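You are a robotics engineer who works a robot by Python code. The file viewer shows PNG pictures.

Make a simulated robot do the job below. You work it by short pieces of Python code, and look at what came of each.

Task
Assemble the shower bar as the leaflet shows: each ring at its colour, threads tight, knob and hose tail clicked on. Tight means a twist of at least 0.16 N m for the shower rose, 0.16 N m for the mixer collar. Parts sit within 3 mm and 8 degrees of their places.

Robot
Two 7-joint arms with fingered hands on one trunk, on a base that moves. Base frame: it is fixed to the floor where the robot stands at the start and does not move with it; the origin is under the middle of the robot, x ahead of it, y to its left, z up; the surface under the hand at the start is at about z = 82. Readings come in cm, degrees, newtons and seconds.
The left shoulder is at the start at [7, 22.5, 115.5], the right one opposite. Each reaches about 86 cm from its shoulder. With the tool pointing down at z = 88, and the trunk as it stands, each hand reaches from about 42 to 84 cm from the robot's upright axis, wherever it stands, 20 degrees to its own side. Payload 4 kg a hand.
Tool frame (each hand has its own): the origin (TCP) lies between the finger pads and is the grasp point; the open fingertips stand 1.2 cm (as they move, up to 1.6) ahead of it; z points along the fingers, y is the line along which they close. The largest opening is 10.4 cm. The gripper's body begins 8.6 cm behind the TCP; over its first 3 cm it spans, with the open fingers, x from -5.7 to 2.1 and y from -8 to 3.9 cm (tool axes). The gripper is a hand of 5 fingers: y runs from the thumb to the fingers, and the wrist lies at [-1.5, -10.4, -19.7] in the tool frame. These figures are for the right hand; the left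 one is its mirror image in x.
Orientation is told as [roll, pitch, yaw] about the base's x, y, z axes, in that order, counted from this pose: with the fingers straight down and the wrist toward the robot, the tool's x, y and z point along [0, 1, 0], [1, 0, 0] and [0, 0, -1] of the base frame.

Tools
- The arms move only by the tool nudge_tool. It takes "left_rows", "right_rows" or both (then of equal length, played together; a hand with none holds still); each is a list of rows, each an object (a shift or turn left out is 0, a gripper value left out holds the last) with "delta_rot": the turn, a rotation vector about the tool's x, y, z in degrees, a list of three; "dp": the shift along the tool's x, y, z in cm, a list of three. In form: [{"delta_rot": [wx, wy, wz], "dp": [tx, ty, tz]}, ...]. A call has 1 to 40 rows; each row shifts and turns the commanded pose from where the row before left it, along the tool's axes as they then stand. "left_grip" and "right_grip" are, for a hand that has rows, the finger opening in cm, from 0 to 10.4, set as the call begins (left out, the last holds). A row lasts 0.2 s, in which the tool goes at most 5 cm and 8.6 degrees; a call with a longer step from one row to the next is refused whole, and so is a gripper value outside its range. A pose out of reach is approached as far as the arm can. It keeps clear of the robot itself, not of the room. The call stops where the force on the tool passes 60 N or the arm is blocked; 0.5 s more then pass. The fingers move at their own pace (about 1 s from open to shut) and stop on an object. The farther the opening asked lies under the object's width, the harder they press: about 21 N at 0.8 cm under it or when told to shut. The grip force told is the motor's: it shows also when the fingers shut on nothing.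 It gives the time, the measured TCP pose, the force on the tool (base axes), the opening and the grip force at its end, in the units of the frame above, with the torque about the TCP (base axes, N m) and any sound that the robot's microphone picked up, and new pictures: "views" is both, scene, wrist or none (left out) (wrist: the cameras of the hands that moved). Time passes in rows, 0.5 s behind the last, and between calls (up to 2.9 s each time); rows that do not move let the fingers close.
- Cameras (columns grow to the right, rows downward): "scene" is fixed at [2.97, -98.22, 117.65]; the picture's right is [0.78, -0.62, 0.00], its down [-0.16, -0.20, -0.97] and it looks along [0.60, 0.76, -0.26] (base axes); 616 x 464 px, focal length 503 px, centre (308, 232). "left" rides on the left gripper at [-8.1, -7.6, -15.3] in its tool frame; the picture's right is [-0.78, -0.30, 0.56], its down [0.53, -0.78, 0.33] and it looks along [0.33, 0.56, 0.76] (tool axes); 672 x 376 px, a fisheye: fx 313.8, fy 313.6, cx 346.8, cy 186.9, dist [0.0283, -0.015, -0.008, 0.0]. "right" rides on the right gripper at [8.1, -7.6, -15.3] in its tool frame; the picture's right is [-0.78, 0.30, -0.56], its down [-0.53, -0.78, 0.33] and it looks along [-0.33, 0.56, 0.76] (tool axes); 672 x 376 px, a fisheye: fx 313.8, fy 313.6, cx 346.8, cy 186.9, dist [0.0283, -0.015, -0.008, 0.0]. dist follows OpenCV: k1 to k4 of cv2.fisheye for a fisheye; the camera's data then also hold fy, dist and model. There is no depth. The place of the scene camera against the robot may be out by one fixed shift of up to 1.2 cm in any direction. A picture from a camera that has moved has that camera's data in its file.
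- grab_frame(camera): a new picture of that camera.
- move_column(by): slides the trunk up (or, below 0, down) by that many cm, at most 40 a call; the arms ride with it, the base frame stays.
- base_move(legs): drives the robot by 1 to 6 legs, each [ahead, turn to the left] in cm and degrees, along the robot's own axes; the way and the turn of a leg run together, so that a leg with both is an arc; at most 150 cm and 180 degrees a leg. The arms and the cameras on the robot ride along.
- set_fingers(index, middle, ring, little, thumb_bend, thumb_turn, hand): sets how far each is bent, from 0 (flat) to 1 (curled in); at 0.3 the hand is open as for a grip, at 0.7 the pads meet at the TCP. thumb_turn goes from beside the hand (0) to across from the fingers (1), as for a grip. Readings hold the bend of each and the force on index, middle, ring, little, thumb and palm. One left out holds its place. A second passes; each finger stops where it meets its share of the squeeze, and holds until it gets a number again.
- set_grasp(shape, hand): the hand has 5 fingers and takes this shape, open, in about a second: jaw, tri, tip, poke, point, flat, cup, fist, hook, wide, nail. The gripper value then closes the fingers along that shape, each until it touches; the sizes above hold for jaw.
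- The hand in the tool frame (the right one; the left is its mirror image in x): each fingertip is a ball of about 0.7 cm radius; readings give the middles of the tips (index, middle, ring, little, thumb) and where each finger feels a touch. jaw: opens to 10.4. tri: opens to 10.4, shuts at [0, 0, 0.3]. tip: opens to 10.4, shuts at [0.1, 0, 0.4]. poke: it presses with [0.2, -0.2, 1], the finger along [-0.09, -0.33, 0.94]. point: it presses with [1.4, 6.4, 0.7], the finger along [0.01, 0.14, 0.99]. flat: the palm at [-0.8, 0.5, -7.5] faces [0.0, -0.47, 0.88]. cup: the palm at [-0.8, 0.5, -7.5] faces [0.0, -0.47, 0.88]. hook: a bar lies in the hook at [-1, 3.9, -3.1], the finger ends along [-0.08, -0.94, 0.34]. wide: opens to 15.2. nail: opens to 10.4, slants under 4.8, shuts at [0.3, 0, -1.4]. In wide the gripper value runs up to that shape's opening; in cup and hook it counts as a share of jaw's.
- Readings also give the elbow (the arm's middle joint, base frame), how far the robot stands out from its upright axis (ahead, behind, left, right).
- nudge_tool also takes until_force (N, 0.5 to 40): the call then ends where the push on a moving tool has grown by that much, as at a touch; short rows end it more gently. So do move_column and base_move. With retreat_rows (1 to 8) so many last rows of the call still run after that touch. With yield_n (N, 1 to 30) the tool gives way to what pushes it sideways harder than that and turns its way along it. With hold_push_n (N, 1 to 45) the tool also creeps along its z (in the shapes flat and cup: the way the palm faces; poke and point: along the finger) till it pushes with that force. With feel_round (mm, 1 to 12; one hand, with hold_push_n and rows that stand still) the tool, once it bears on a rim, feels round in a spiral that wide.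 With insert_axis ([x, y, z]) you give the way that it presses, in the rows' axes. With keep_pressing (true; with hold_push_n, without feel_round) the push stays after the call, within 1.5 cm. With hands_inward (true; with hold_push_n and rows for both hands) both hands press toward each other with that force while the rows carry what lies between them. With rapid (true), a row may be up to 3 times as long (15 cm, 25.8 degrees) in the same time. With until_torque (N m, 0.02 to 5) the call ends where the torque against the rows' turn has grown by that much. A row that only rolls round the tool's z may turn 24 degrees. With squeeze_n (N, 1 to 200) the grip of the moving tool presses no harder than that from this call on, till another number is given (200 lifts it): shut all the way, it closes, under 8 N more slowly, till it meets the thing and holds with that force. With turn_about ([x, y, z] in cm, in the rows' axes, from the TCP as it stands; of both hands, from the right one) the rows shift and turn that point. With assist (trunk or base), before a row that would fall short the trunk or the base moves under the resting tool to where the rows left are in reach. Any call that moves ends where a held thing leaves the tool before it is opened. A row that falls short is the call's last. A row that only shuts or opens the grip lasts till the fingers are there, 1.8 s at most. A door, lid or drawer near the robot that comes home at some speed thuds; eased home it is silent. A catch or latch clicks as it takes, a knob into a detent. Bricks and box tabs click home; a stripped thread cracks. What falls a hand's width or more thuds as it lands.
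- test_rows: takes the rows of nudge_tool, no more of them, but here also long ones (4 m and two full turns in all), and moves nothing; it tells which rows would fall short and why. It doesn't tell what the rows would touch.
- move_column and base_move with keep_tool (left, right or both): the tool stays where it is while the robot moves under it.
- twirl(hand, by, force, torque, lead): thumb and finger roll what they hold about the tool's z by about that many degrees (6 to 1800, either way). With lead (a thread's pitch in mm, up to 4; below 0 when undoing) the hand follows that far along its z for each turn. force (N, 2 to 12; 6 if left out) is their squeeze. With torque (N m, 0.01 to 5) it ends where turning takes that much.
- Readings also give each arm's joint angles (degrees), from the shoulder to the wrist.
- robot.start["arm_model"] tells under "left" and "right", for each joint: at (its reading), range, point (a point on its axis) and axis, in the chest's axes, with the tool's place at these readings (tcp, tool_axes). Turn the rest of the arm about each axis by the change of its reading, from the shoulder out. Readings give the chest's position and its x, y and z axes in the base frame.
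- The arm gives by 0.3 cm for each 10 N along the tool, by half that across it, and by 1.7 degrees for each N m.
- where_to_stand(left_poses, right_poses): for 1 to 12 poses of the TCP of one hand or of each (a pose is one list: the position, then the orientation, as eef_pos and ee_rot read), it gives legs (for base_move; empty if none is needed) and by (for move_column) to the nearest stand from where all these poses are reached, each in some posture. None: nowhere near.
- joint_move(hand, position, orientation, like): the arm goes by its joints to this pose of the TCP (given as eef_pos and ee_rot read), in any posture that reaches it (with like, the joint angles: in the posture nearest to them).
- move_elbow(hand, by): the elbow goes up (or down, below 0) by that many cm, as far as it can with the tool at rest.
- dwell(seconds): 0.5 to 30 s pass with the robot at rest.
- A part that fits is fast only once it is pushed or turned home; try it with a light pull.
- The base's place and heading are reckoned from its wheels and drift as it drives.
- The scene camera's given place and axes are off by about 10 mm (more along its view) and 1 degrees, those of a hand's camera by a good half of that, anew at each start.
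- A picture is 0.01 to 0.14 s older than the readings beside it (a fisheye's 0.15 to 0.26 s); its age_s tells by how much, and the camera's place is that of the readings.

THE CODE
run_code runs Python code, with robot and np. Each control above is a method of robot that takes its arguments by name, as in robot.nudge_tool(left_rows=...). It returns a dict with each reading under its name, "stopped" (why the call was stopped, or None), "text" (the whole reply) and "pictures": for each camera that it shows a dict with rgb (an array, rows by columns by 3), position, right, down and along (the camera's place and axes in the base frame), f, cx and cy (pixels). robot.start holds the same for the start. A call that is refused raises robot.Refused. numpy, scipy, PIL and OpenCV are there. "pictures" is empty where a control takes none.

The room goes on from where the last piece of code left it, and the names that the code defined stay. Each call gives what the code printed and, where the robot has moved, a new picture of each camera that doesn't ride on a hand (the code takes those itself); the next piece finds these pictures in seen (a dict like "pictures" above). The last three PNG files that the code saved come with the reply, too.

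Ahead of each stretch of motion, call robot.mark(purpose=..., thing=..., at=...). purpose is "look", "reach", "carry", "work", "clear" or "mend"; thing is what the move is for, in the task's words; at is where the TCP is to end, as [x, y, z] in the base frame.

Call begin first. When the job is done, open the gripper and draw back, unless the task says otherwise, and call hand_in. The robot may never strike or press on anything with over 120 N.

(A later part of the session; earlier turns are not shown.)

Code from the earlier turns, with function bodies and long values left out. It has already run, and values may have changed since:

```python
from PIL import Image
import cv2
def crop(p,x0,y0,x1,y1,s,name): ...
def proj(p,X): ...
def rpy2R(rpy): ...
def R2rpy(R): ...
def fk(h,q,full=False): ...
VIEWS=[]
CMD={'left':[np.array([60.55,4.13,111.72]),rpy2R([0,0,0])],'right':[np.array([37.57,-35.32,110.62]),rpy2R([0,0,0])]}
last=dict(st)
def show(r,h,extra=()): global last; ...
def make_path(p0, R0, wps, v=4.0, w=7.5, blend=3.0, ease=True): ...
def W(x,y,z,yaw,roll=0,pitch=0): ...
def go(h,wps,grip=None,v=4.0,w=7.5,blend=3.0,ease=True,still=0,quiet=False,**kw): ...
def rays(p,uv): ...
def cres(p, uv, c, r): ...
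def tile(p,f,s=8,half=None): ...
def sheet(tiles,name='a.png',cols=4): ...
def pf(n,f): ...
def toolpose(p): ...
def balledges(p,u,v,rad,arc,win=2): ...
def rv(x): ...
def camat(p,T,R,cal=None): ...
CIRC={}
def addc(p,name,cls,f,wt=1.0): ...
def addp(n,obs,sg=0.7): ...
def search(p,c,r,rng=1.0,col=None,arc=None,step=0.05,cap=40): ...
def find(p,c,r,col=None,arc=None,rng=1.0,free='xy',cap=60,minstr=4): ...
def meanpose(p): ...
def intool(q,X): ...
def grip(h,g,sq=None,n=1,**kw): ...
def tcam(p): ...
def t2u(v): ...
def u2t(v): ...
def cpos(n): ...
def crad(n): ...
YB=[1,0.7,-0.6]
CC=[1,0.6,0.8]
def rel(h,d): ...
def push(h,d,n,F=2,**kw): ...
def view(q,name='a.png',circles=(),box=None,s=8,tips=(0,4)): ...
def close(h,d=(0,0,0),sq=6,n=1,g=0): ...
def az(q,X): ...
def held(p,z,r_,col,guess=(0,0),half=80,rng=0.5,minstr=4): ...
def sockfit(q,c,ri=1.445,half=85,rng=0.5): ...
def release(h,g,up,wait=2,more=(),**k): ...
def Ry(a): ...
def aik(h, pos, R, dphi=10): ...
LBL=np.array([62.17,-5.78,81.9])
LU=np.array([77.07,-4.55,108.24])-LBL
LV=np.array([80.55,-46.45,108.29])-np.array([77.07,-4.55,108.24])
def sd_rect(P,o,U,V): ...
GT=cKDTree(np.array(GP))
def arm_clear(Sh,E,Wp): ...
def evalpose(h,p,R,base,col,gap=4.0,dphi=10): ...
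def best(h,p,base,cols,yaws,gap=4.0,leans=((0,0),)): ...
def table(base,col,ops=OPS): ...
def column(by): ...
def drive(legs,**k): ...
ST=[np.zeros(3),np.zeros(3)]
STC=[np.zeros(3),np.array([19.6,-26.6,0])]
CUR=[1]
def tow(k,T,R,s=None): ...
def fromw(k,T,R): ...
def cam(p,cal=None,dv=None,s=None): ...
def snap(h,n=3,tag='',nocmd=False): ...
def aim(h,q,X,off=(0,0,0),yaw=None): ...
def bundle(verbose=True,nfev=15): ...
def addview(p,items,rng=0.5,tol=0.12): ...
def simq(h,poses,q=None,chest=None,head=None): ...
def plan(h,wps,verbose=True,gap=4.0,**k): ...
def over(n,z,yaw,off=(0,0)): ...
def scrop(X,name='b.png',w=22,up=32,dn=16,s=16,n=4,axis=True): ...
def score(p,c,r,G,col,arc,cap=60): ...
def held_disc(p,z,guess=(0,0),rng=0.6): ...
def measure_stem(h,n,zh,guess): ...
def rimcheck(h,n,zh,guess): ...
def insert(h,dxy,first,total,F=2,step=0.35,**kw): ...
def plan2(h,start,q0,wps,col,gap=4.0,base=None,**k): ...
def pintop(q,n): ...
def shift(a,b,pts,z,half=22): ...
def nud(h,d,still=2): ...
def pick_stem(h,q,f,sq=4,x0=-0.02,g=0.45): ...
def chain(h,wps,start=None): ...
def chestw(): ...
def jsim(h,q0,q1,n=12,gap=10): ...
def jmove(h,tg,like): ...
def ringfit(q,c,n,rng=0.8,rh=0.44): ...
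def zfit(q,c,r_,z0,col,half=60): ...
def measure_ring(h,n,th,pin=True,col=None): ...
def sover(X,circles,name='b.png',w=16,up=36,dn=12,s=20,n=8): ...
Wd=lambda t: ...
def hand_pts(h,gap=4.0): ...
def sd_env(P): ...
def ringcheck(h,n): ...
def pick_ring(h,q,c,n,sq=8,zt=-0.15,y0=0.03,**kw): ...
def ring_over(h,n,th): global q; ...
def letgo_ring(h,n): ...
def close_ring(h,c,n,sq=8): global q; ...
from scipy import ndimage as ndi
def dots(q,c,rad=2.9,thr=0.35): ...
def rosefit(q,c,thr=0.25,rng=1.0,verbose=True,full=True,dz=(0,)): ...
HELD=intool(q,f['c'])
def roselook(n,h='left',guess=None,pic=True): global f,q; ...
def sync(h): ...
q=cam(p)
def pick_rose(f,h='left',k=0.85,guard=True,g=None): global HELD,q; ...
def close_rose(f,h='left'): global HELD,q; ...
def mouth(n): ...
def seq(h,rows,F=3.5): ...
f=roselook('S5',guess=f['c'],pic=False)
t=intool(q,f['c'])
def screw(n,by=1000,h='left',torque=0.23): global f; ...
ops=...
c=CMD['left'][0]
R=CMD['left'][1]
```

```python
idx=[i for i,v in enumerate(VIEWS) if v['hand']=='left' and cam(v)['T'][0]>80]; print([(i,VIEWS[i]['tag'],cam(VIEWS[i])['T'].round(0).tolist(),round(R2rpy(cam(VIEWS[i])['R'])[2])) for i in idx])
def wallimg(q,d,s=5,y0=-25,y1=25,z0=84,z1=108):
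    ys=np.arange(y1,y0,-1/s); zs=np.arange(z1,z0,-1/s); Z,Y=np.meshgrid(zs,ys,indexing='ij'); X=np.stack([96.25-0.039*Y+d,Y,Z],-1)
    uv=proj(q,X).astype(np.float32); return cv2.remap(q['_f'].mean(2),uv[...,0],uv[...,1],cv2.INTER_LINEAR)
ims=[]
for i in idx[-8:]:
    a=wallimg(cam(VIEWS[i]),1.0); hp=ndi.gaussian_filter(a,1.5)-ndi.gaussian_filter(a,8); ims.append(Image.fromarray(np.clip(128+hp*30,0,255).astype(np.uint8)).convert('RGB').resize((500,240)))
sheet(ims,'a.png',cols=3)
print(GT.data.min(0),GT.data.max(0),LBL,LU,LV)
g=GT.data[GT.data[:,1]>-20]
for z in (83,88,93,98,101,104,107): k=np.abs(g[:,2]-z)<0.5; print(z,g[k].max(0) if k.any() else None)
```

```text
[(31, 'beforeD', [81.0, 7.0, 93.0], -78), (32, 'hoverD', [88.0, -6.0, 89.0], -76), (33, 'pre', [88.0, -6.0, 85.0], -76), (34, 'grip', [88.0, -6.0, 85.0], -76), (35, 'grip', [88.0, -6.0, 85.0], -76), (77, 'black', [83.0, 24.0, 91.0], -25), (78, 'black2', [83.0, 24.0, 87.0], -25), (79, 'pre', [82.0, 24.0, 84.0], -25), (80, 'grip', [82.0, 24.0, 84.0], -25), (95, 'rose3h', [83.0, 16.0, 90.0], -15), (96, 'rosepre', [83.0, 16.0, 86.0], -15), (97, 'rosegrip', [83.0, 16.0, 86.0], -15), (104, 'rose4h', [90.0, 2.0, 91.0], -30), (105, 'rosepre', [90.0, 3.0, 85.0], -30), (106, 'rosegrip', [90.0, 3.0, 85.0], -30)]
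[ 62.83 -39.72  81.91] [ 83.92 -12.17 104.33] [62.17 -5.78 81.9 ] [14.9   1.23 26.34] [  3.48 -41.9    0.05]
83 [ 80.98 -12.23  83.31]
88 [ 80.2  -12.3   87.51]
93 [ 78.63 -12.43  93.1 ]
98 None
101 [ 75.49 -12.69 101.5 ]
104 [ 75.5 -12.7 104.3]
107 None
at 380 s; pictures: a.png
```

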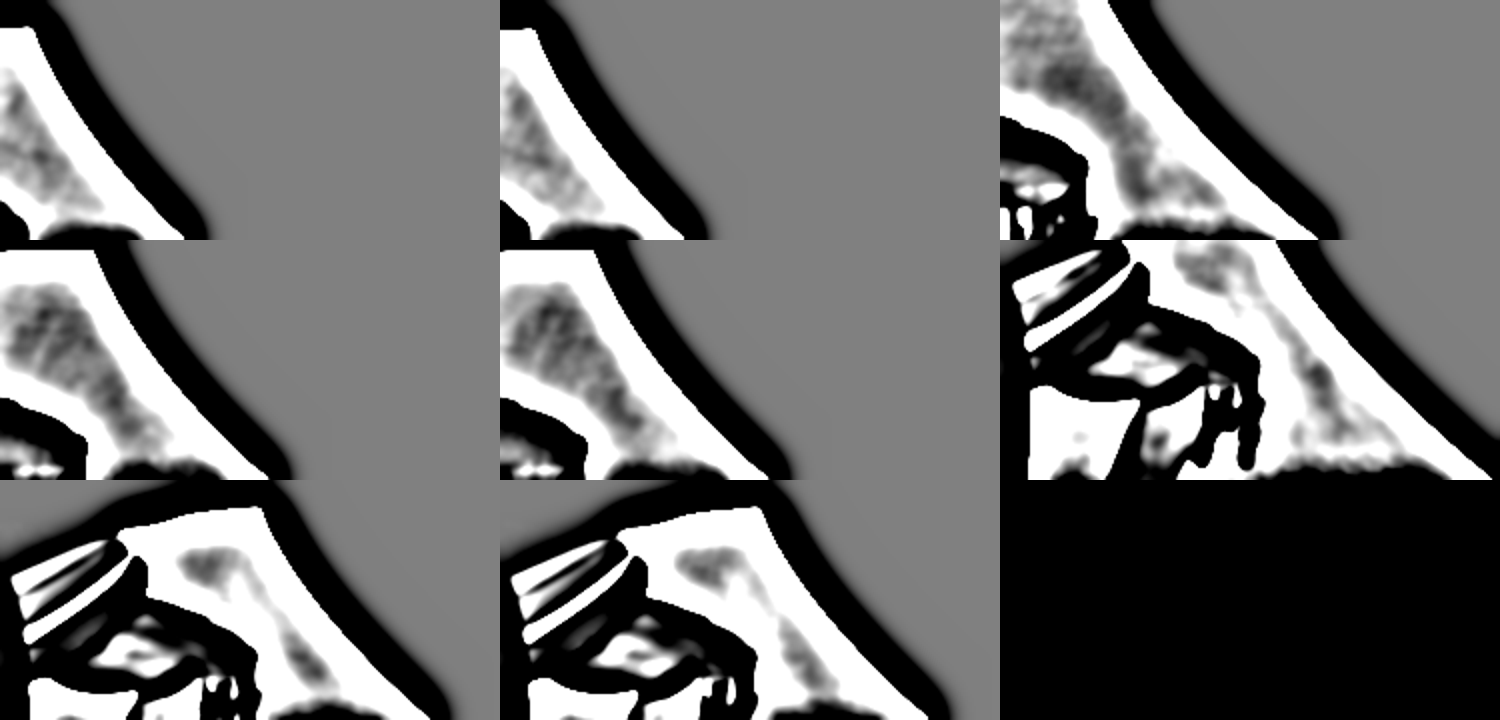

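```python
def Rl(yaw,lean): return rpy2R([0,0,yaw])@rv([0,lean,0])
print((Rl(-80,5)@[0,0,-1]).round(2))
hp,hr=hand_pts('left',7.0)
q1=np.array([74,76,-81,97,107,-53,-38.])
for bx in (33,36):
  for yaw in (-75,-80,-85,-90,-95):
    for lean in (0,-3,-6):
        R=Rl(yaw,lean); o=[]
        poses=make_path(*W(85,9,95,-50),[(np.array([89.5,-3,90]),R),(np.array([90.19,-19.3,88.2]),R),(np.array([90.19,-19.3,85.7]),R)],v=2)
        s=simq('left',poses,q1,[bx,-27.1,120.5],0.5)
        ca=min(arm_clear(x[4],x[2][None],x[3])[0][0] for x in s); D=np.array([sd_env(p+hp@R_.T)-hr for p,R_ in poses]).min((0,2))
        e=evalpose('left',np.array([90.19,-19.3,85.7]),R,(bx,-27.1,0.5),5,7.0)
        print(bx,yaw,lean,'arm %.1f (best %.1f) face %.1f gusset %.1f wall %.1f err %.2f'%(ca,e['arm'].max() if e else -9,D[0],D[1],D[2]+1,max(x[1] for x in s)),s[-1][0].round(0))
```

```text
[-0.09 -0.02  1.  ]
33 -75 0 arm 0.4 (best 1.9) face 0.1 gusset 1.7 wall 1.7 err 0.01 [ 72.  33. -88.  80.  98. -48. -38.]
33 -75 -3 arm 0.9 (best 2.3) face 0.7 gusset 2.5 wall 1.3 err 0.01 [ 72.  32. -87.  77. 102. -50. -40.]
33 -75 -6 arm 1.5 (best 1.6) face 1.3 gusset 3.4 wall 0.9 err 0.01 [ 71.  31. -87.  74. 105. -53. -42.]
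33 -80 0 arm 0.8 (best 2.2) face 0.7 gusset 2.3 wall 1.8 err 0.01 [ 71.  32. -87.  77. 102. -51. -46.]
33 -80 -3 arm 1.3 (best 1.6) face 1.3 gusset 3.1 wall 1.4 err 0.01 [ 71.  31. -86.  74. 105. -54. -47.]
33 -80 -6 arm 0.6 (best 0.6) face 1.9 gusset 4.1 wall 1.0 err 0.01 [ 71.  30. -86.  71. 108. -56. -49.]
33 -85 0 arm 1.2 (best 1.7) face 1.3 gusset 2.9 wall 1.9 err 0.01 [ 71.  31. -86.  75. 105. -54. -53.]
33 -85 -3 arm 0.7 (best 0.7) face 1.9 gusset 3.9 wall 1.5 err 0.01 [ 71.  29. -86.  71. 108. -57. -54.]
33 -85 -6 arm -0.3 (best -0.3) face 2.6 gusset 4.8 wall 1.0 err 0.01 [ 71.  28. -85.  68. 110. -60. -55.]
33 -90 0 arm 0.8 (best 0.8) face 2.0 gusset 3.8 wall 2.0 err 0.01 [ 71.  29. -85.  72. 108. -58. -59.]
33 -90 -3 arm -0.2 (best -0.2) face 2.6 gusset 4.7 wall 1.1 err 0.01 [ 71.  28. -85.  68. 110. -61. -60.]
33 -90 -6 arm -1.3 (best -1.2) face 3.4 gusset 5.7 wall 0.1 err 0.01 [ 71.  26. -85.  65. 112. -64. -61.]
33 -95 0 arm -0.1 (best -0.1) face 2.8 gusset 4.7 wall 1.2 err 0.01 [ 71.  28. -85.  69. 110. -62. -66.]
33 -95 -3 arm -1.1 (best -1.1) face 3.4 gusset 5.6 wall 0.2 err 0.01 [ 71.  26. -85.  65. 111. -65. -66.]
33 -95 -6 arm -2.1 (best -2.1) face 4.1 gusset 6.5 wall -0.8 err 0.01 [ 72.  24. -85.  61. 113. -68. -67.]
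36 -75 0 arm 1.4 (best 2.9) face 0.1 gusset 1.7 wall 1.7 err 0.01 [ 71.  37. -89.  88.  94. -46. -32.]
36 -75 -3 arm 1.9 (best 2.6) face 0.7 gusset 2.5 wall 1.3 err 0.01 [ 71.  36. -89.  86.  98. -48. -34.]
36 -75 -6 arm 1.5 (best 1.6) face 1.3 gusset 3.4 wall 0.9 err 0.01 [ 71.  35. -88.  83. 102. -50. -37.]
36 -80 0 arm 1.8 (best 2.6) face 0.7 gusset 2.3 wall 1.8 err 0.01 [ 71.  36. -88.  86.  98. -49. -40.]
36 -80 -3 arm 1.6 (best 1.6) face 1.3 gusset 3.1 wall 1.4 err 0.01 [ 71.  35. -88.  83. 102. -51. -42.]
36 -80 -6 arm 0.6 (best 0.6) face 1.9 gusset 4.1 wall 1.0 err 0.01 [ 71.  34. -87.  80. 105. -54. -44.]
36 -85 0 arm 1.7 (best 1.7) face 1.3 gusset 2.9 wall 1.9 err 0.01 [ 71.  35. -87.  83. 102. -52. -47.]
36 -85 -3 arm 0.7 (best 0.7) face 1.9 gusset 3.9 wall 1.5 err 0.01 [ 71.  34. -87.  80. 105. -54. -49.]
36 -85 -6 arm -0.3 (best -0.3) face 2.6 gusset 4.8 wall 1.0 err 0.01 [ 71.  32. -87.  77. 108. -57. -50.]
36 -90 0 arm 0.8 (best 0.8) face 2.0 gusset 3.8 wall 2.0 err 0.01 [ 71.  34. -87.  81. 105. -55. -54.]
36 -90 -3 arm -0.2 (best -0.2) face 2.6 gusset 4.7 wall 1.1 err 0.01 [ 71.  32. -86.  78. 108. -58. -55.]
36 -90 -6 arm -1.3 (best -1.2) face 3.4 gusset 5.7 wall 0.1 err 0.01 [ 71.  31. -86.  74. 110. -61. -56.]
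36 -95 0 arm -0.1 (best -0.1) face 2.8 gusset 4.7 wall 1.2 err 0.01 [ 71.  32. -86.  78. 107. -59. -61.]
36 -95 -3 arm -1.1 (best -1.1) face 3.4 gusset 5.6 wall 0.2 err 0.01 [ 71.  31. -86.  75. 110. -61. -61.]
36 -95 -6 arm -2.1 (best -2.1) face 4.1 gusset 6.5 wall -0.8 err 0.01 [ 71.  29. -86.  72. 112. -64. -62.]
at 380 s; pictures: none, as the robot has not moved
```

```python
robot.mark(purpose='reach',thing='shower rose',at=[90.2,-19.3,85.7])
c=CMD['left'][0]; R=CMD['left'][1]
wps=[(c+[0,0,4.8],R),W(54,-28,96,-80),W(56,-3,96.5,-62),W(68.5,9,94,-58)]
r=go('left',wps,grip=7.2)
def newstance(legs):
    r=drive(legs); b=np.array(r['robot x, y, heading'],float); k=CUR[0]
    T0=np.array([b[0],b[1],0.]); Tw,_=tow(k,T0,np.eye(3))
    ST.append(np.array([Tw[0]-b[0],Tw[1]-b[1],ST[k][2]])); STC.append(T0); CUR[0]=len(ST)-1
    for h in CMD: CMD[h]=list(tow(CUR[0],*CMD[h]))
    print(ST[-1],CMD['left'][0],CMD['right'][0]); return r
r=newstance([[16.4,0]])
p=snap('left',4,'st2',True); q=cam(p); crop(q,0,0,672,376,2,'a.png')
p2=snap('right',4,'st2r',True); crop(p2,0,0,672,376,2,'b.png')
```

```text
t 385.0 stopped: None | eef_pos=[68.53, 9.88, 94.16] ee_rot=[-0.3, 0.0, -58.1] ft_force=[-0.2, 0.8, 0.0] torque=[0.02, -0.01, -0.01] finger_gap=7.44 grasp_force=0.0 finger forces=[0.0, 0.0, 0.1, 0.0, 0.0, 0.0] elbow=[34.59, 27.73, 117.72] joint angles=[67.5, 77.6, -75.2, 97.6, 111.4, -56.3, -48.4]
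   > left joints allow a turn about the tool's z of: [140.0, -190.0]
t 387.0 stopped: None | eef_pos=[84.81, 9.87, 94.17] ee_rot=[-0.2, 0.0, -58.1] ft_force=[0.5, -0.3, 0.3] torque=[-0.02, 0.01, 0.0] finger_gap=7.44 grasp_force=0.1 finger forces=[0.0, 0.0, 0.0, 0.0, 0.1, 0.1] elbow=[51.21, 27.84, 117.64] joint angles=[67.5, 77.6, -75.2, 97.8, 111.3, -56.2, -48.2]
base [ 35.98 -26.38   0.  ] chest [35.59, -26.47, 120.54]
[-0.15 -0.49  0.1 ] [84.59  9.47 94.17] [ 86.2  -61.83  97.06]
at 387 s; pictures: scene, a.png, b.png
```

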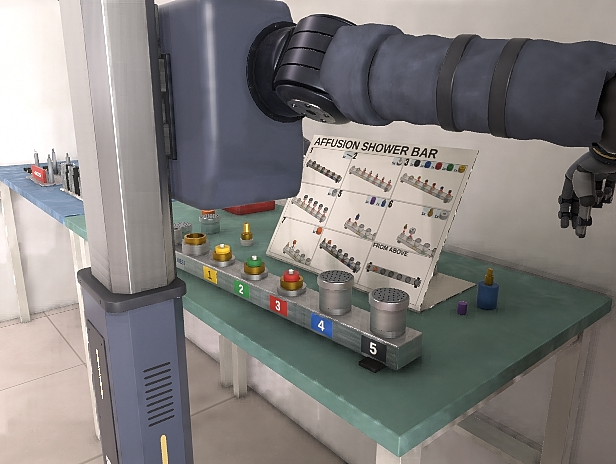

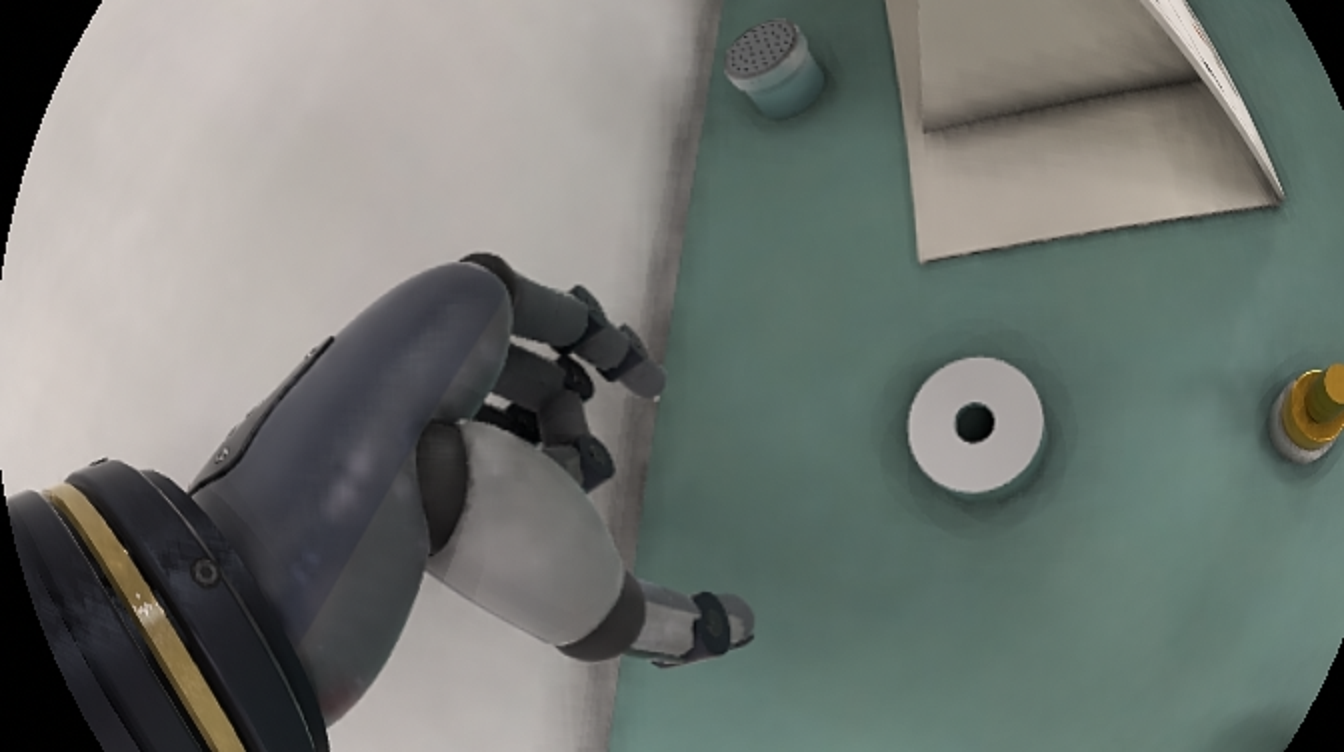

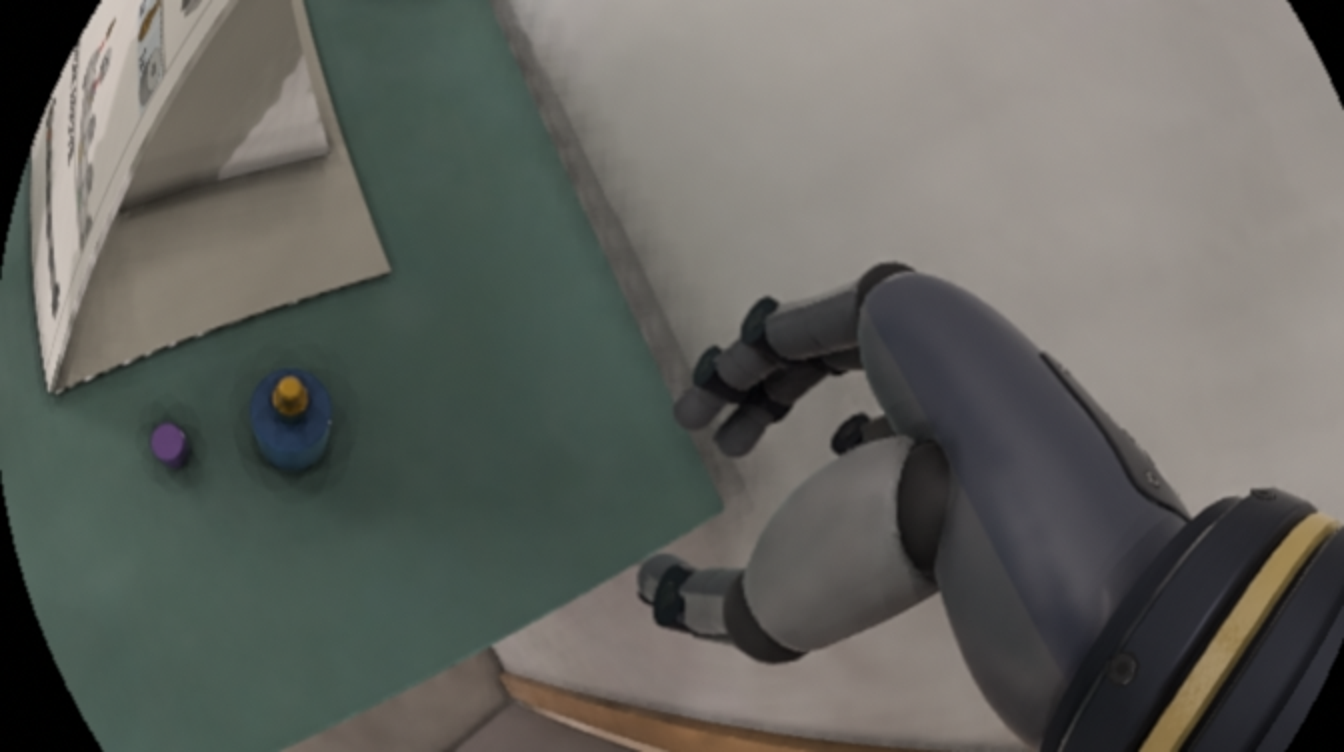

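```python
p=VIEWS[-2]; q=cam(p)
fc=find(q,cpos('collar'),2.8,CC,rng=0.8); print('collar',fc['c']-cpos('collar'),fc['n'],fc['rms'])
f5=rosefit(q,[90.19,-19.31,86.0],thr=0.12,full=False)
q2=cam(VIEWS[-1]); fp=find(q2,cpos('purple'),0.77,[0.5,-1,1],rng=0.8); print('purple',fp['c']-cpos('purple'),fp['n'])
fk=None if False else fk
w2=[W(88,0,91,-78),W(89.9,-8,88.6,-85),W(90.19,-19.3,88.3,-85)]
plan('left',w2,gap=7.2,v=2)
```

```text
collar [-0.33  0.02  0.  ] 60 0.21822393213955063
rose c [ 89.95 -19.51  86.  ] tilt [-0. -0.] ph 49.1 N 30 rms 0.50 tool [-10.79  27.4    8.19] axis [ 0.1 -0. ]
purple [-0.43 -0.01  0.  ] 57
rows 17 err 0.01 arm clear 1.6@11 hand 0.8@11 pt6 margin j4 47 end q [ 70.  35. -82.  84. 100. -56. -45.] elbow [ 69.  13. 111.] | every row is in reach
at 387 s; pictures: scene
```

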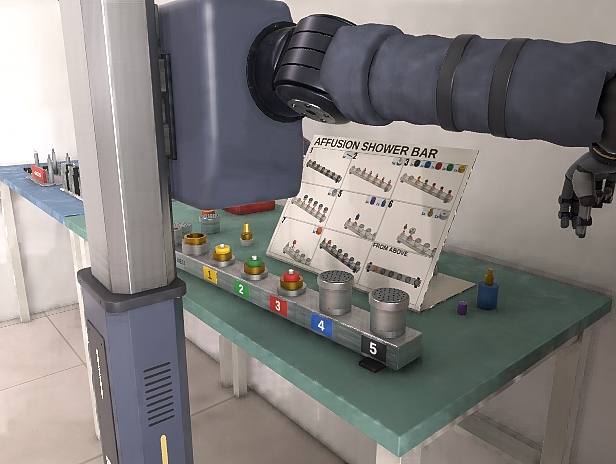

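```python
def shiftstance(d):
    raw={h:fromw(CUR[0],*CMD[h]) for h in CMD}; ST[CUR[0]]=ST[CUR[0]]+d
    for h in CMD: CMD[h]=list(tow(CUR[0],*raw[h]))
shiftstance([0.35,0.0,0])
r=go('left',[W(88,1,91,-78),W(89.9,-6,88.6,-85)],v=3,still=1)
r=go('left',[W(90.15,-19.3,88.3,-85)],v=1.0,still=2,until_force=4)
p=snap('left',4,'rose5h',True); q=cam(p); f=rosefit(q,[90.19,-19.31,86.0]); crop(q,0,0,672,376,2,'b.png')
```

```text
t 388.9 stopped: None | eef_pos=[89.71, -5.57, 88.64] ee_rot=[-0.3, -0.2, -85.1] ft_force=[0.2, 0.3, -0.5] torque=[0.02, 0.0, -0.04] finger_gap=7.44 grasp_force=0.0 finger forces=[0.0, 0.0, 0.0, 0.1, 0.0, 0.0] elbow=[63.77, 20.36, 112.23] joint angles=[67.7, 50.2, -77.8, 84.4, 109.0, -62.9, -61.6]
   > left joints allow a turn about the tool's z of: [130.0, -200.0]
t 394.8 stopped: None | eef_pos=[89.97, -19.18, 88.49] ee_rot=[-0.3, -0.2, -85.1] ft_force=[0.2, -0.4, -0.2] torque=[-0.04, -0.02, -0.01] finger_gap=7.44 grasp_force=0.0 finger forces=[0.0, 0.0, 0.1, 0.0, 0.1, 0.0] elbow=[68.91, 13.68, 111.42] joint angles=[70.2, 35.2, -82.4, 85.2, 99.7, -55.9, -44.6]
   > left joints allow a turn about the tool's z of: [130.0, -200.0]
rose c [ 90.37 -19.33  85.98] tilt [-0.1 -0.2] ph 48.7 N 36 rms 0.08 tool [ 0.22 -0.25  2.39] axis [ 0.5 -0.1]
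at 395 s; pictures: scene, b.png
```

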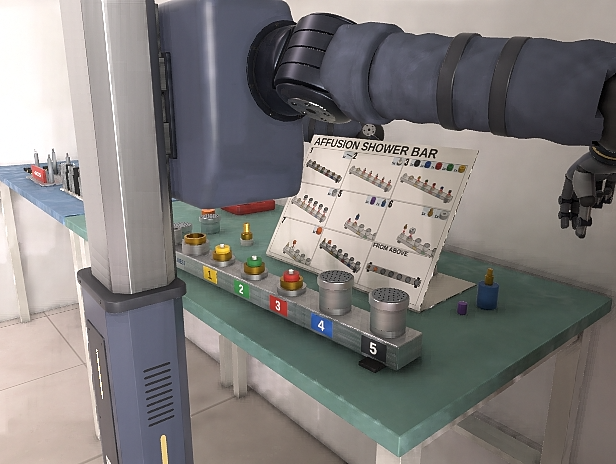

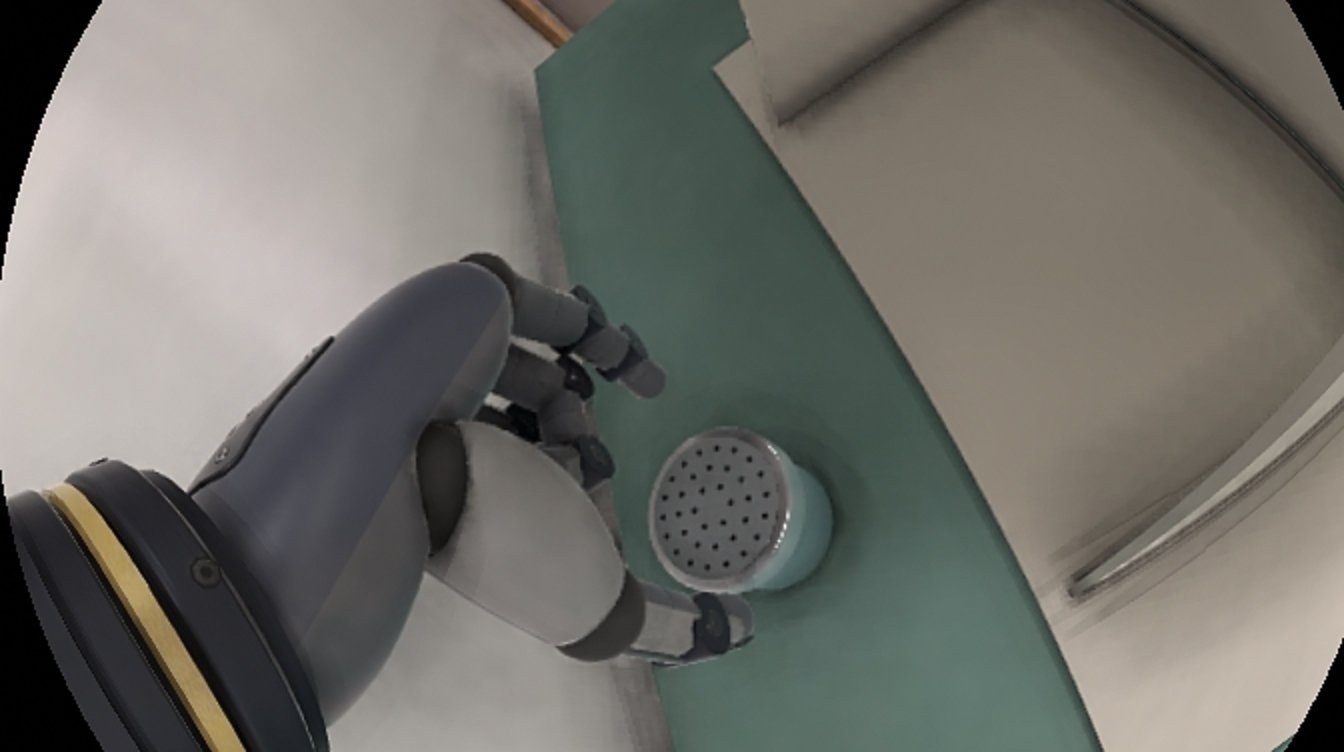

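```python
def pick_rose(f,h='left',k=0.8,guard=True,g=None,dz=0.27):
    global q,HELD
    t=intool(q,f['c']); tg=rel(h,[t[0]*k,t[1]*k,t[2]+dz])
    r=go(h,[(tg[0]+[0,0,min(2.0,t[2]*0.7)],tg[1]),tg],v=1.2,blend=1,still=2,grip=g,**({'until_force':4} if guard else {}))
    if r['stopped']: raise RuntimeError('stopped')
    p=snap(h,3,'rosepre',True); q=cam(p); f=rosefit(q,f['c']); t=intool(q,f['c']); globals()['f']=f
    if np.abs(t[:2]).max()>0.3 or abs(t[2]+0.32)>0.17 or f['N']<25:
        view(q,'a.png',circles=[(f['c'],2.38)],box=(260,150,440,320),s=4); raise RuntimeError('not centred')
    return close_rose(f,h)
f=pick_rose(f)
```

```text
t 396.5 stopped: None | eef_pos=[90.07, -18.78, 85.71] ee_rot=[-0.3, -0.2, -85.1] ft_force=[-0.5, 0.2, -0.1] torque=[0.02, -0.02, 0.01] finger_gap=7.44 grasp_force=0.2 finger forces=[0.0, 0.0, 0.1, 0.1, 0.0, 0.0] elbow=[68.78, 13.11, 110.01] joint angles=[67.4, 34.5, -82.4, 82.8, 99.1, -54.4, -47.3]
   > left joints allow a turn about the tool's z of: [130.0, -200.0]
rose c [ 90.35 -19.21  85.98] tilt [-0.1 -0.1] ph 48.8 N 36 rms 0.10 tool [ 0.03  0.02 -0.32] axis [ 0.3 -0.2]
t 398.6 stopped: None | eef_pos=[90.05, -18.78, 85.73] ee_rot=[-0.3, -0.2, -85.1] ft_force=[-1.1, 0.4, 0.3] torque=[0.01, -0.02, -0.01] finger_gap=4.86 grasp_force=9.2 finger forces=[8.5, 0.1, 0.0, 0.0, 8.5, 0.0] elbow=[68.93, 13.18, 110.15] joint angles=[67.4, 34.5, -82.4, 82.9, 99.1, -54.4, -47.3] fingertips=[[-0.02, 3.03, 0.36], [0.91, -0.3, -5.88], [2.45, -0.55, -6.58], [3.75, -0.6, -6.92], [-0.03, -3.53, 0.24]] touch=[[0.04, 2.6, 0.5], None, None, None, [-0.03, -2.91, 0.35]] mean force=[-0.1, 0.05, 0.03]
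   > left joints allow a turn about the tool's z of: [130.0, -200.0]
rose c [ 90.38 -19.16  85.96] tilt [-0.2 -0.2] ph 48.6 N 36 rms 0.10 tool [ 0.09 -0.03 -0.27] axis [ 0.5 -0.1]
at 399 s; pictures: scene, a.png
```

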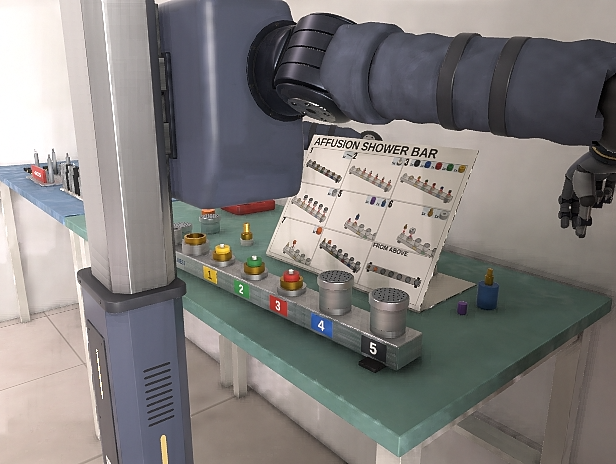

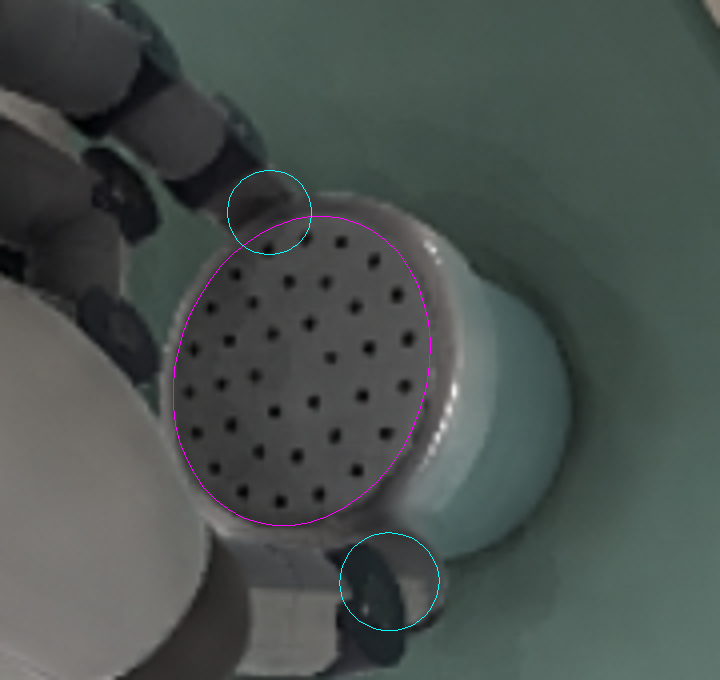

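```python
def arcend(b,d,th):
    a=np.radians(th); ch=d*(np.sinc(a/2/np.pi)); m=np.radians(b[2])+a/2; return (b[0]+ch*np.cos(m),b[1]+ch*np.sin(m),b[2]+th)
b0=(35.9,-26.95,0.1)
for d,th in ((-25,0),(-25,6),(-25,10),(-25,15),(-22,10)):
    b=arcend(b0,d,th); print('---',np.round(b,1))
    for h,n,p_ in ops:
        ys={'S3':[-85],'S2':[-85],'S1':[-85,-100],'mix':[-85,-100],'inlet':[-85],'collar':[-45,-30,-15],'knob':[-15,0,15],'purple':[0,15,30],'cart':[15,30]}.get(n,[-45]) if h=='left' or n in('purple','cart') else [75,90,105]
        o=[(y,best(h,p_,b,[5],[y],gap=5)) for y in ys]
        print(h[0],n,' '.join('%d:%.1f'%(y,b_[0]) for y,b_ in o if b_ is not None),end=' | ')
    print(); print(best('right',(44.49,3.67,90),b,[5],[90]))
```

```text
--- [ 10.9 -27.    0.1]
l S3 -85:6.1 | l S2 -85:6.0 | l S1 -85:4.7 -100:6.0 | l mix -85:5.3 -100:6.0 | l inlet -85:6.0 | l R1 -45:6.1 | l R2 -45:6.1 | l collar -45:6.1 -30:6.1 -15:5.2 | l tail -45:6.1 | l knob -15:6.1 0:6.1 15:6.1 | r purple 0:3.7 15:3.2 30:2.7 | r cart 15:5.3 30:5.7 | r mix 75:6.0 90:6.0 105:6.0 | r inlet 75:1.9 90:2.0 105:1.5 | 
(2.0, 5, 90, (0, 0), 15.6, 19.5, [71, -17, -92, 78, 67, -53, 7], [47, -38, 110])
--- [ 10.9 -28.3   6.1]
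l S3 -85:6.1 | l S2 -85:6.0 | l S1 -85:6.0 -100:6.0 | l mix -85:6.0 -100:6.1 | l inlet -85:6.1 | l R1 -45:6.1 | l R2 -45:6.1 | l collar -45:6.1 -30:6.1 -15:5.1 | l tail -45:6.1 | l knob -15:6.1 0:6.1 15:6.1 | r purple 0:3.7 15:3.2 30:2.7 | r cart 15:5.3 30:5.7 | r mix 75:6.0 90:6.1 105:6.0 | r inlet 75:3.3 90:3.5 105:3.1 | 
(3.5, 5, 90, (0, 0), 15.6, 19.5, [73, -13, -93, 81, 66, -52, 13], [50, -38, 111])
--- [ 11.  -29.2  10.1]
l S3 -85:6.1 | l S2 -85:6.1 | l S1 -85:6.0 -100:6.1 | l mix -85:6.0 -100:6.1 | l inlet -85:6.1 | l R1 -45:6.1 | l R2 -45:6.1 | l collar -45:6.1 -30:6.1 -15:5.1 | l tail -45:6.1 | l knob -15:4.5 0:6.1 15:6.1 | r purple 0:3.7 15:3.2 30:2.7 | r cart 15:5.3 30:5.6 | r mix 75:6.1 90:6.1 105:6.1 | r inlet 75:4.3 90:4.5 105:4.3 | 
(4.5, 5, 90, (0, 0), 13.8, 19.5, [68, -9, -87, 83, 60, -57, 13], [50, -38, 109])
--- [ 11.2 -30.2  15.1]
l S3 -85:6.1 | l S2 -85:6.1 | l S1 -85:6.1 -100:6.1 | l mix -85:6.1 -100:6.1 | l inlet -85:6.1 | l R1 -45:6.1 | l R2 -45:6.1 | l collar -30:6.1 -15:5.1 | l tail -45:6.1 | l knob 0:6.0 15:6.1 | r purple 0:3.7 15:3.2 30:2.7 | r cart 15:5.2 30:5.6 | r mix 75:6.1 90:6.1 105:6.1 | r inlet 75:5.5 90:5.9 105:5.7 | 
(5.9, 5, 90, (0, 0), 14.4, 19.5, [70, -5, -88, 85, 59, -57, 18], [52, -37, 109])
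--- [ 14.  -28.9  10.1]
l S3 -85:6.1 | l S2 -85:6.0 | l S1 -85:5.4 -100:6.0 | l mix -85:6.0 -100:6.0 | l inlet -85:6.0 | l R1 -45:6.1 | l R2 -45:6.1 | l collar -45:6.1 -30:6.1 -15:5.1 | l tail -45:6.1 | l knob -15:6.1 0:6.1 15:6.1 | r purple 0:3.7 15:3.2 30:2.7 | r cart 15:5.2 30:5.6 | r mix 75:6.1 90:6.1 105:6.1 | r inlet 75:4.0 90:4.4 105:4.2 | 
(4.4, 5, 90, (0, 0), 13.2, 19.5, [67, -10, -88, 87, 56, -59, 18], [53, -37, 108])
at 399 s; pictures: none, as the robot has not moved
```

```python
robot.mark(purpose='carry',thing='shower rose',at=[48.8,-34.1,91.3])
c=CMD['left'][0]
wps=[(c+[0,0.3,1.8],CMD['left'][1]),W(90.1,-6,88,-85),W(88.5,2,91,-82),W(85,8,95.5,-78)]
plan('left',wps,gap=5.6,v=2.5)
r=go('left',wps,v=2.5,blend=2)
r=newstance([[-25,7]])
p=snap('left',4,'st3',True); q=cam(p); crop(q,0,0,672,376,2,'a.png'); f=rosefit(q,Wd(HELD))
p2=snap('right',4,'st3r',True); crop(p2,0,0,672,376,2,'b.png')
```

```text
rows 14 err 0.02 arm clear 1.3@5 hand 0.5@5 pt6 margin j6 45 end q [ 69.  72. -73.  91. 117. -70. -67.] elbow [ 54.  26. 117.] | every row is in reach
t 401.9 stopped: None | eef_pos=[84.93, 8.01, 95.43] ee_rot=[-0.3, -0.1, -78.4] ft_force=[0.4, 1.1, -1.4] torque=[0.01, -0.02, 0.03] finger_gap=4.86 grasp_force=9.0 finger forces=[9.0, 0.0, 0.0, 0.1, 8.9, 0.0] elbow=[54.25, 26.41, 116.61] joint angles=[68.9, 71.1, -72.0, 91.2, 116.6, -70.7, -65.8]
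   > left joints allow a turn about the tool's z of: [130.0, -200.0]
t 404.1 stopped: None | eef_pos=[55.45, 12.08, 95.49] ee_rot=[-0.2, 0.1, -71.2] ft_force=[-0.7, -0.1, -1.3] torque=[-0.03, -0.02, 0.03] finger_gap=4.86 grasp_force=8.8 finger forces=[9.0, 0.1, 0.0, 0.0, 9.0, 0.0] elbow=[22.9, 26.78, 116.65] joint angles=[68.9, 71.0, -72.1, 91.1, 116.6, -70.8, -65.7]
base [ 10.85 -28.49   7.2 ] chest [10.96, -28.17, 120.41]
[ 0.2  -0.54  0.1 ] [55.58 11.63 95.49] [ 65.66 -57.36  97.15]
rose c [55.71 11.63 95.67] tilt [ 0.4 -0.5] ph 1.8 N 36 rms 0.12 tool [ 0.04 -0.02 -0.23] axis [ 0.8 -0.1]
at 404 s; pictures: scene, a.png, b.png
```

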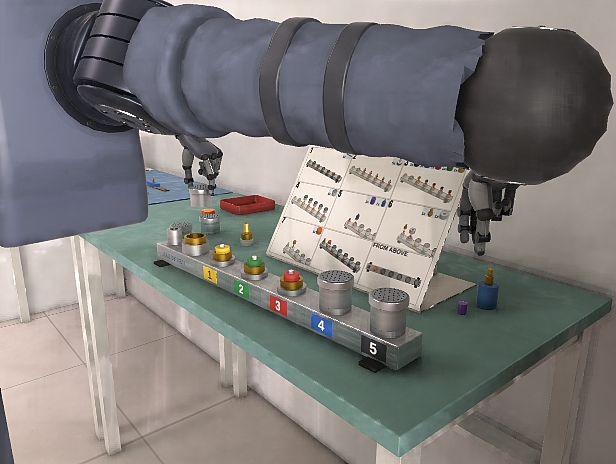

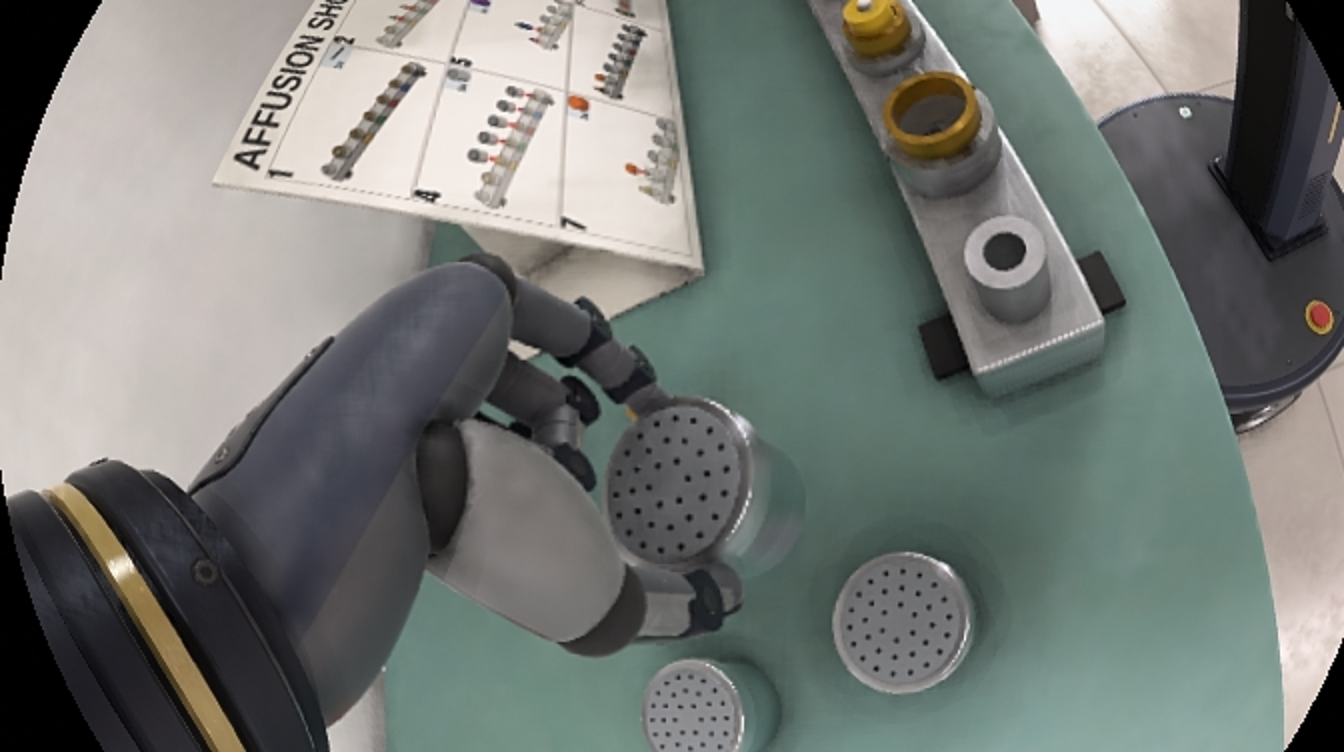

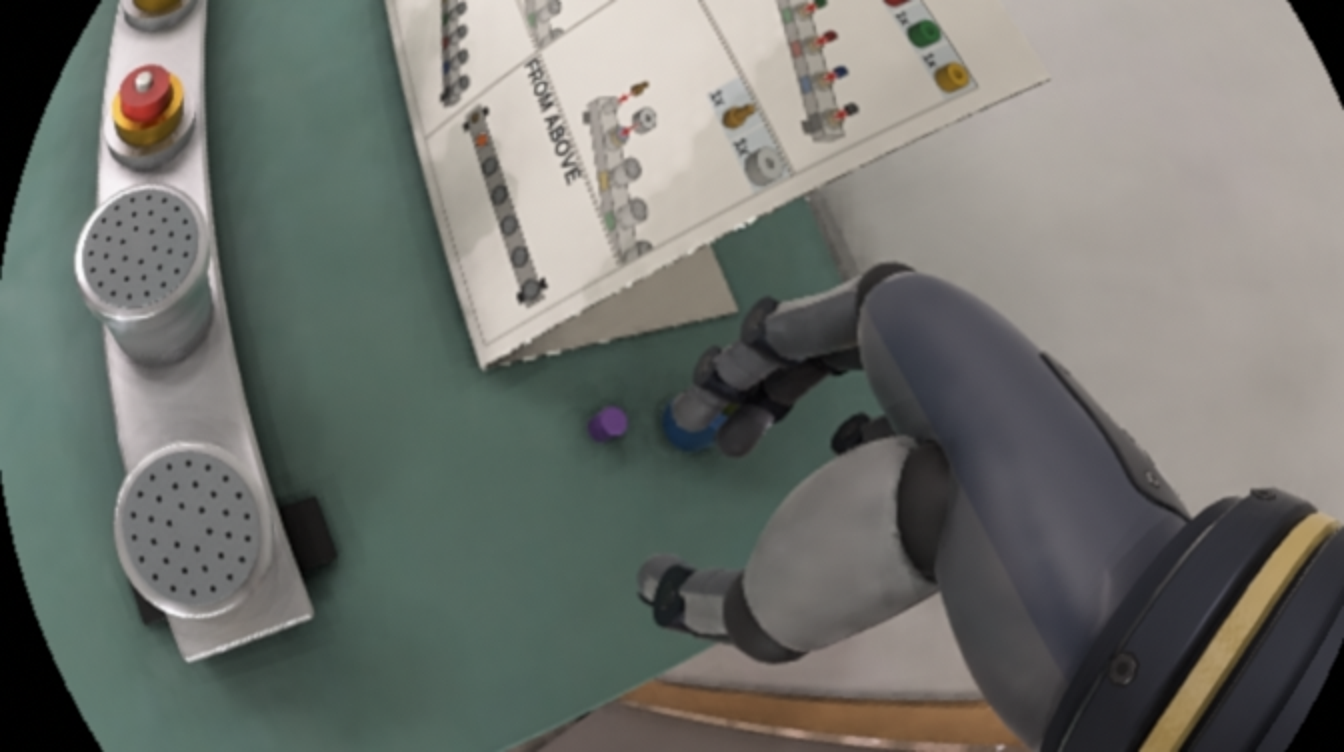

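```python
HELD=intool(q,f['c'])
pl,pr=VIEWS[-2],VIEWS[-1]; ql,qr=cam(pl),cam(pr)
fi=find(ql,cpos('inletT'),1.59,[1,1,1],rng=1.5); fm=find(ql,cpos('mix'),2.24,YB,rng=1.5); print(fi['c']-cpos('inletT'),fi['n'],fm['c']-cpos('mix'),fm['n'])
fh=find(ql,fi['c'],0.8,[-1,-1,-1],rng=0.3,free='r'); print('hole',fh['c']-cpos('inletT'),fh['r'])
f5=rosefit(qr,np.r_[CIRC['S5'][0],91.0],rng=1.5,thr=0.2); f4=rosefit(qr,np.r_[CIRC['S4'][0],91.0],rng=1.5,thr=0.2); print(f5['c']-cpos('S5'),f4['c']-cpos('S4'))
fp=find(qr,cpos('purple'),0.77,[0.5,-1,1],rng=1.5); print('purple',fp['c']-cpos('purple'),fp['n'])
fr1=rosefit(ql,[51.9,16.2,86.0],rng=1.5); fr2=rosefit(ql,[61.7,20.3,86.0],rng=1.5)
sheet([tile(ql,fi),tile(ql,fm),tile(ql,fh),tile(qr,fp)])
```

```text
[ 0.25 -0.22  0.  ] 60 [ 0.21 -0.31  0.  ] 43
hole [ 0.24 -0.23  0.  ] 0.8500872022190377
rose c [ 51.07 -54.12  90.95] tilt [-0.1 -0.5] ph 39.8 N 36 rms 0.06 tool [12.84 -7.67  6.26] axis [-0.5  0.3]
rose c [ 49.97 -44.03  90.95] tilt [ 0.2 -0.4] ph 41.0 N 36 rms 0.06 tool [20.51 -1.03  6.27] axis [-0.3  0.4]
[ 0.02 -0.13  3.01] [0.05 0.02 3.02]
purple [ 0.13 -0.16  0.  ] 55
rose c [51.87 16.14 86.02] tilt [-0.2  0.1] ph 19.1 N 36 rms 0.08 tool [-2.1  -5.52  9.44] axis [0.1 0.2]
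rose c [61.83 19.92 85.99] tilt [ 0.  -0.1] ph 3.5 N 29 rms 0.07 tool [ 8.55 -5.87  9.43] axis [0.3 0.1]
at 404 s; pictures: a.png
```

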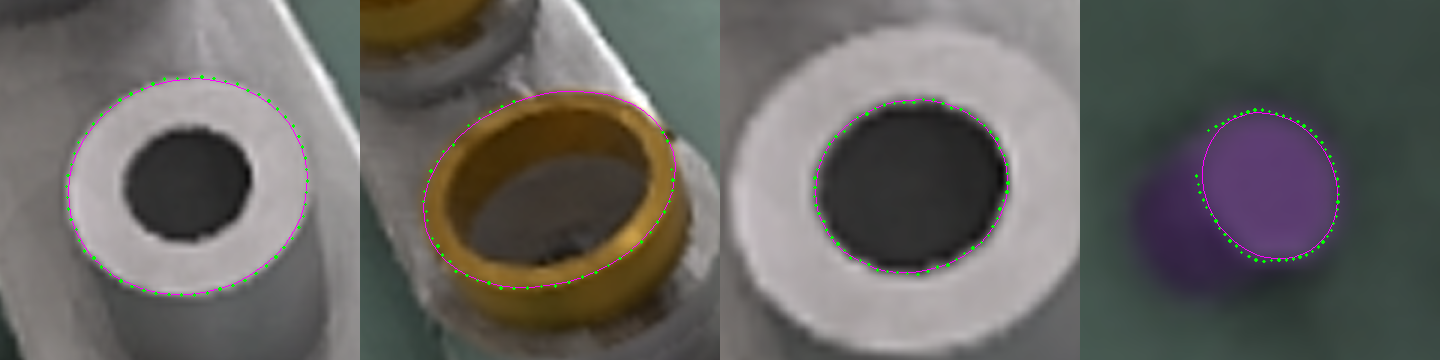

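```python
CIRC['R1']=[np.array([51.75,16.3]),'rose']; CIRC['R2']=[np.array([61.7,20.1]),'rose']
shiftstance([-0.15,0.2,0])
wps=[W(52,-8,96,-80),over('S3',96,-85,HELD[:2]),over('S3',93.75,-85,HELD[:2])]
plan('left',wps,gap=5.6)
r=go('left',wps,still=3)
f=roselook('S3'); d=mouth('S3')
```

```text
rows 14 err 0.00 arm clear 16.9@13 hand 11.7@3 pt11 margin j4 25 end q [ 74.  18. -86. 111.  76. -57.  -1.] elbow [ 44.   7. 112.] | every row is in reach
t 407.5 stopped: None | eef_pos=[48.88, -33.9, 93.59] ee_rot=[-0.1, 0.1, -85.2] ft_force=[0.1, -0.2, -1.1] torque=[0.01, 0.0, 0.02] finger_gap=4.85 grasp_force=9.3 finger forces=[8.8, 0.0, 0.1, 0.0, 8.9, 0.0] elbow=[44.49, 7.15, 111.13] joint angles=[73.3, 18.2, -85.2, 111.0, 75.6, -58.3, -1.0]
   > left joints allow a turn about the tool's z of: [170.0, -160.0]
rose c [ 49.06 -34.18  93.79] tilt [ 0.3 -0.8] ph 47.7 N 36 rms 0.12 tool [ 0.04 -0.03 -0.22] axis [ 0.8 -0.2]
map [-0.22 -0.1   5.63] rose-map [ 0.27 -0.06  5.85]
mouth [ 0.11 -0.04  3.98] map [-0.22 -0.1   5.63] mouth-map [ 0.32  0.06 -1.65]
at 408 s; pictures: scene, a.png, b.png
```

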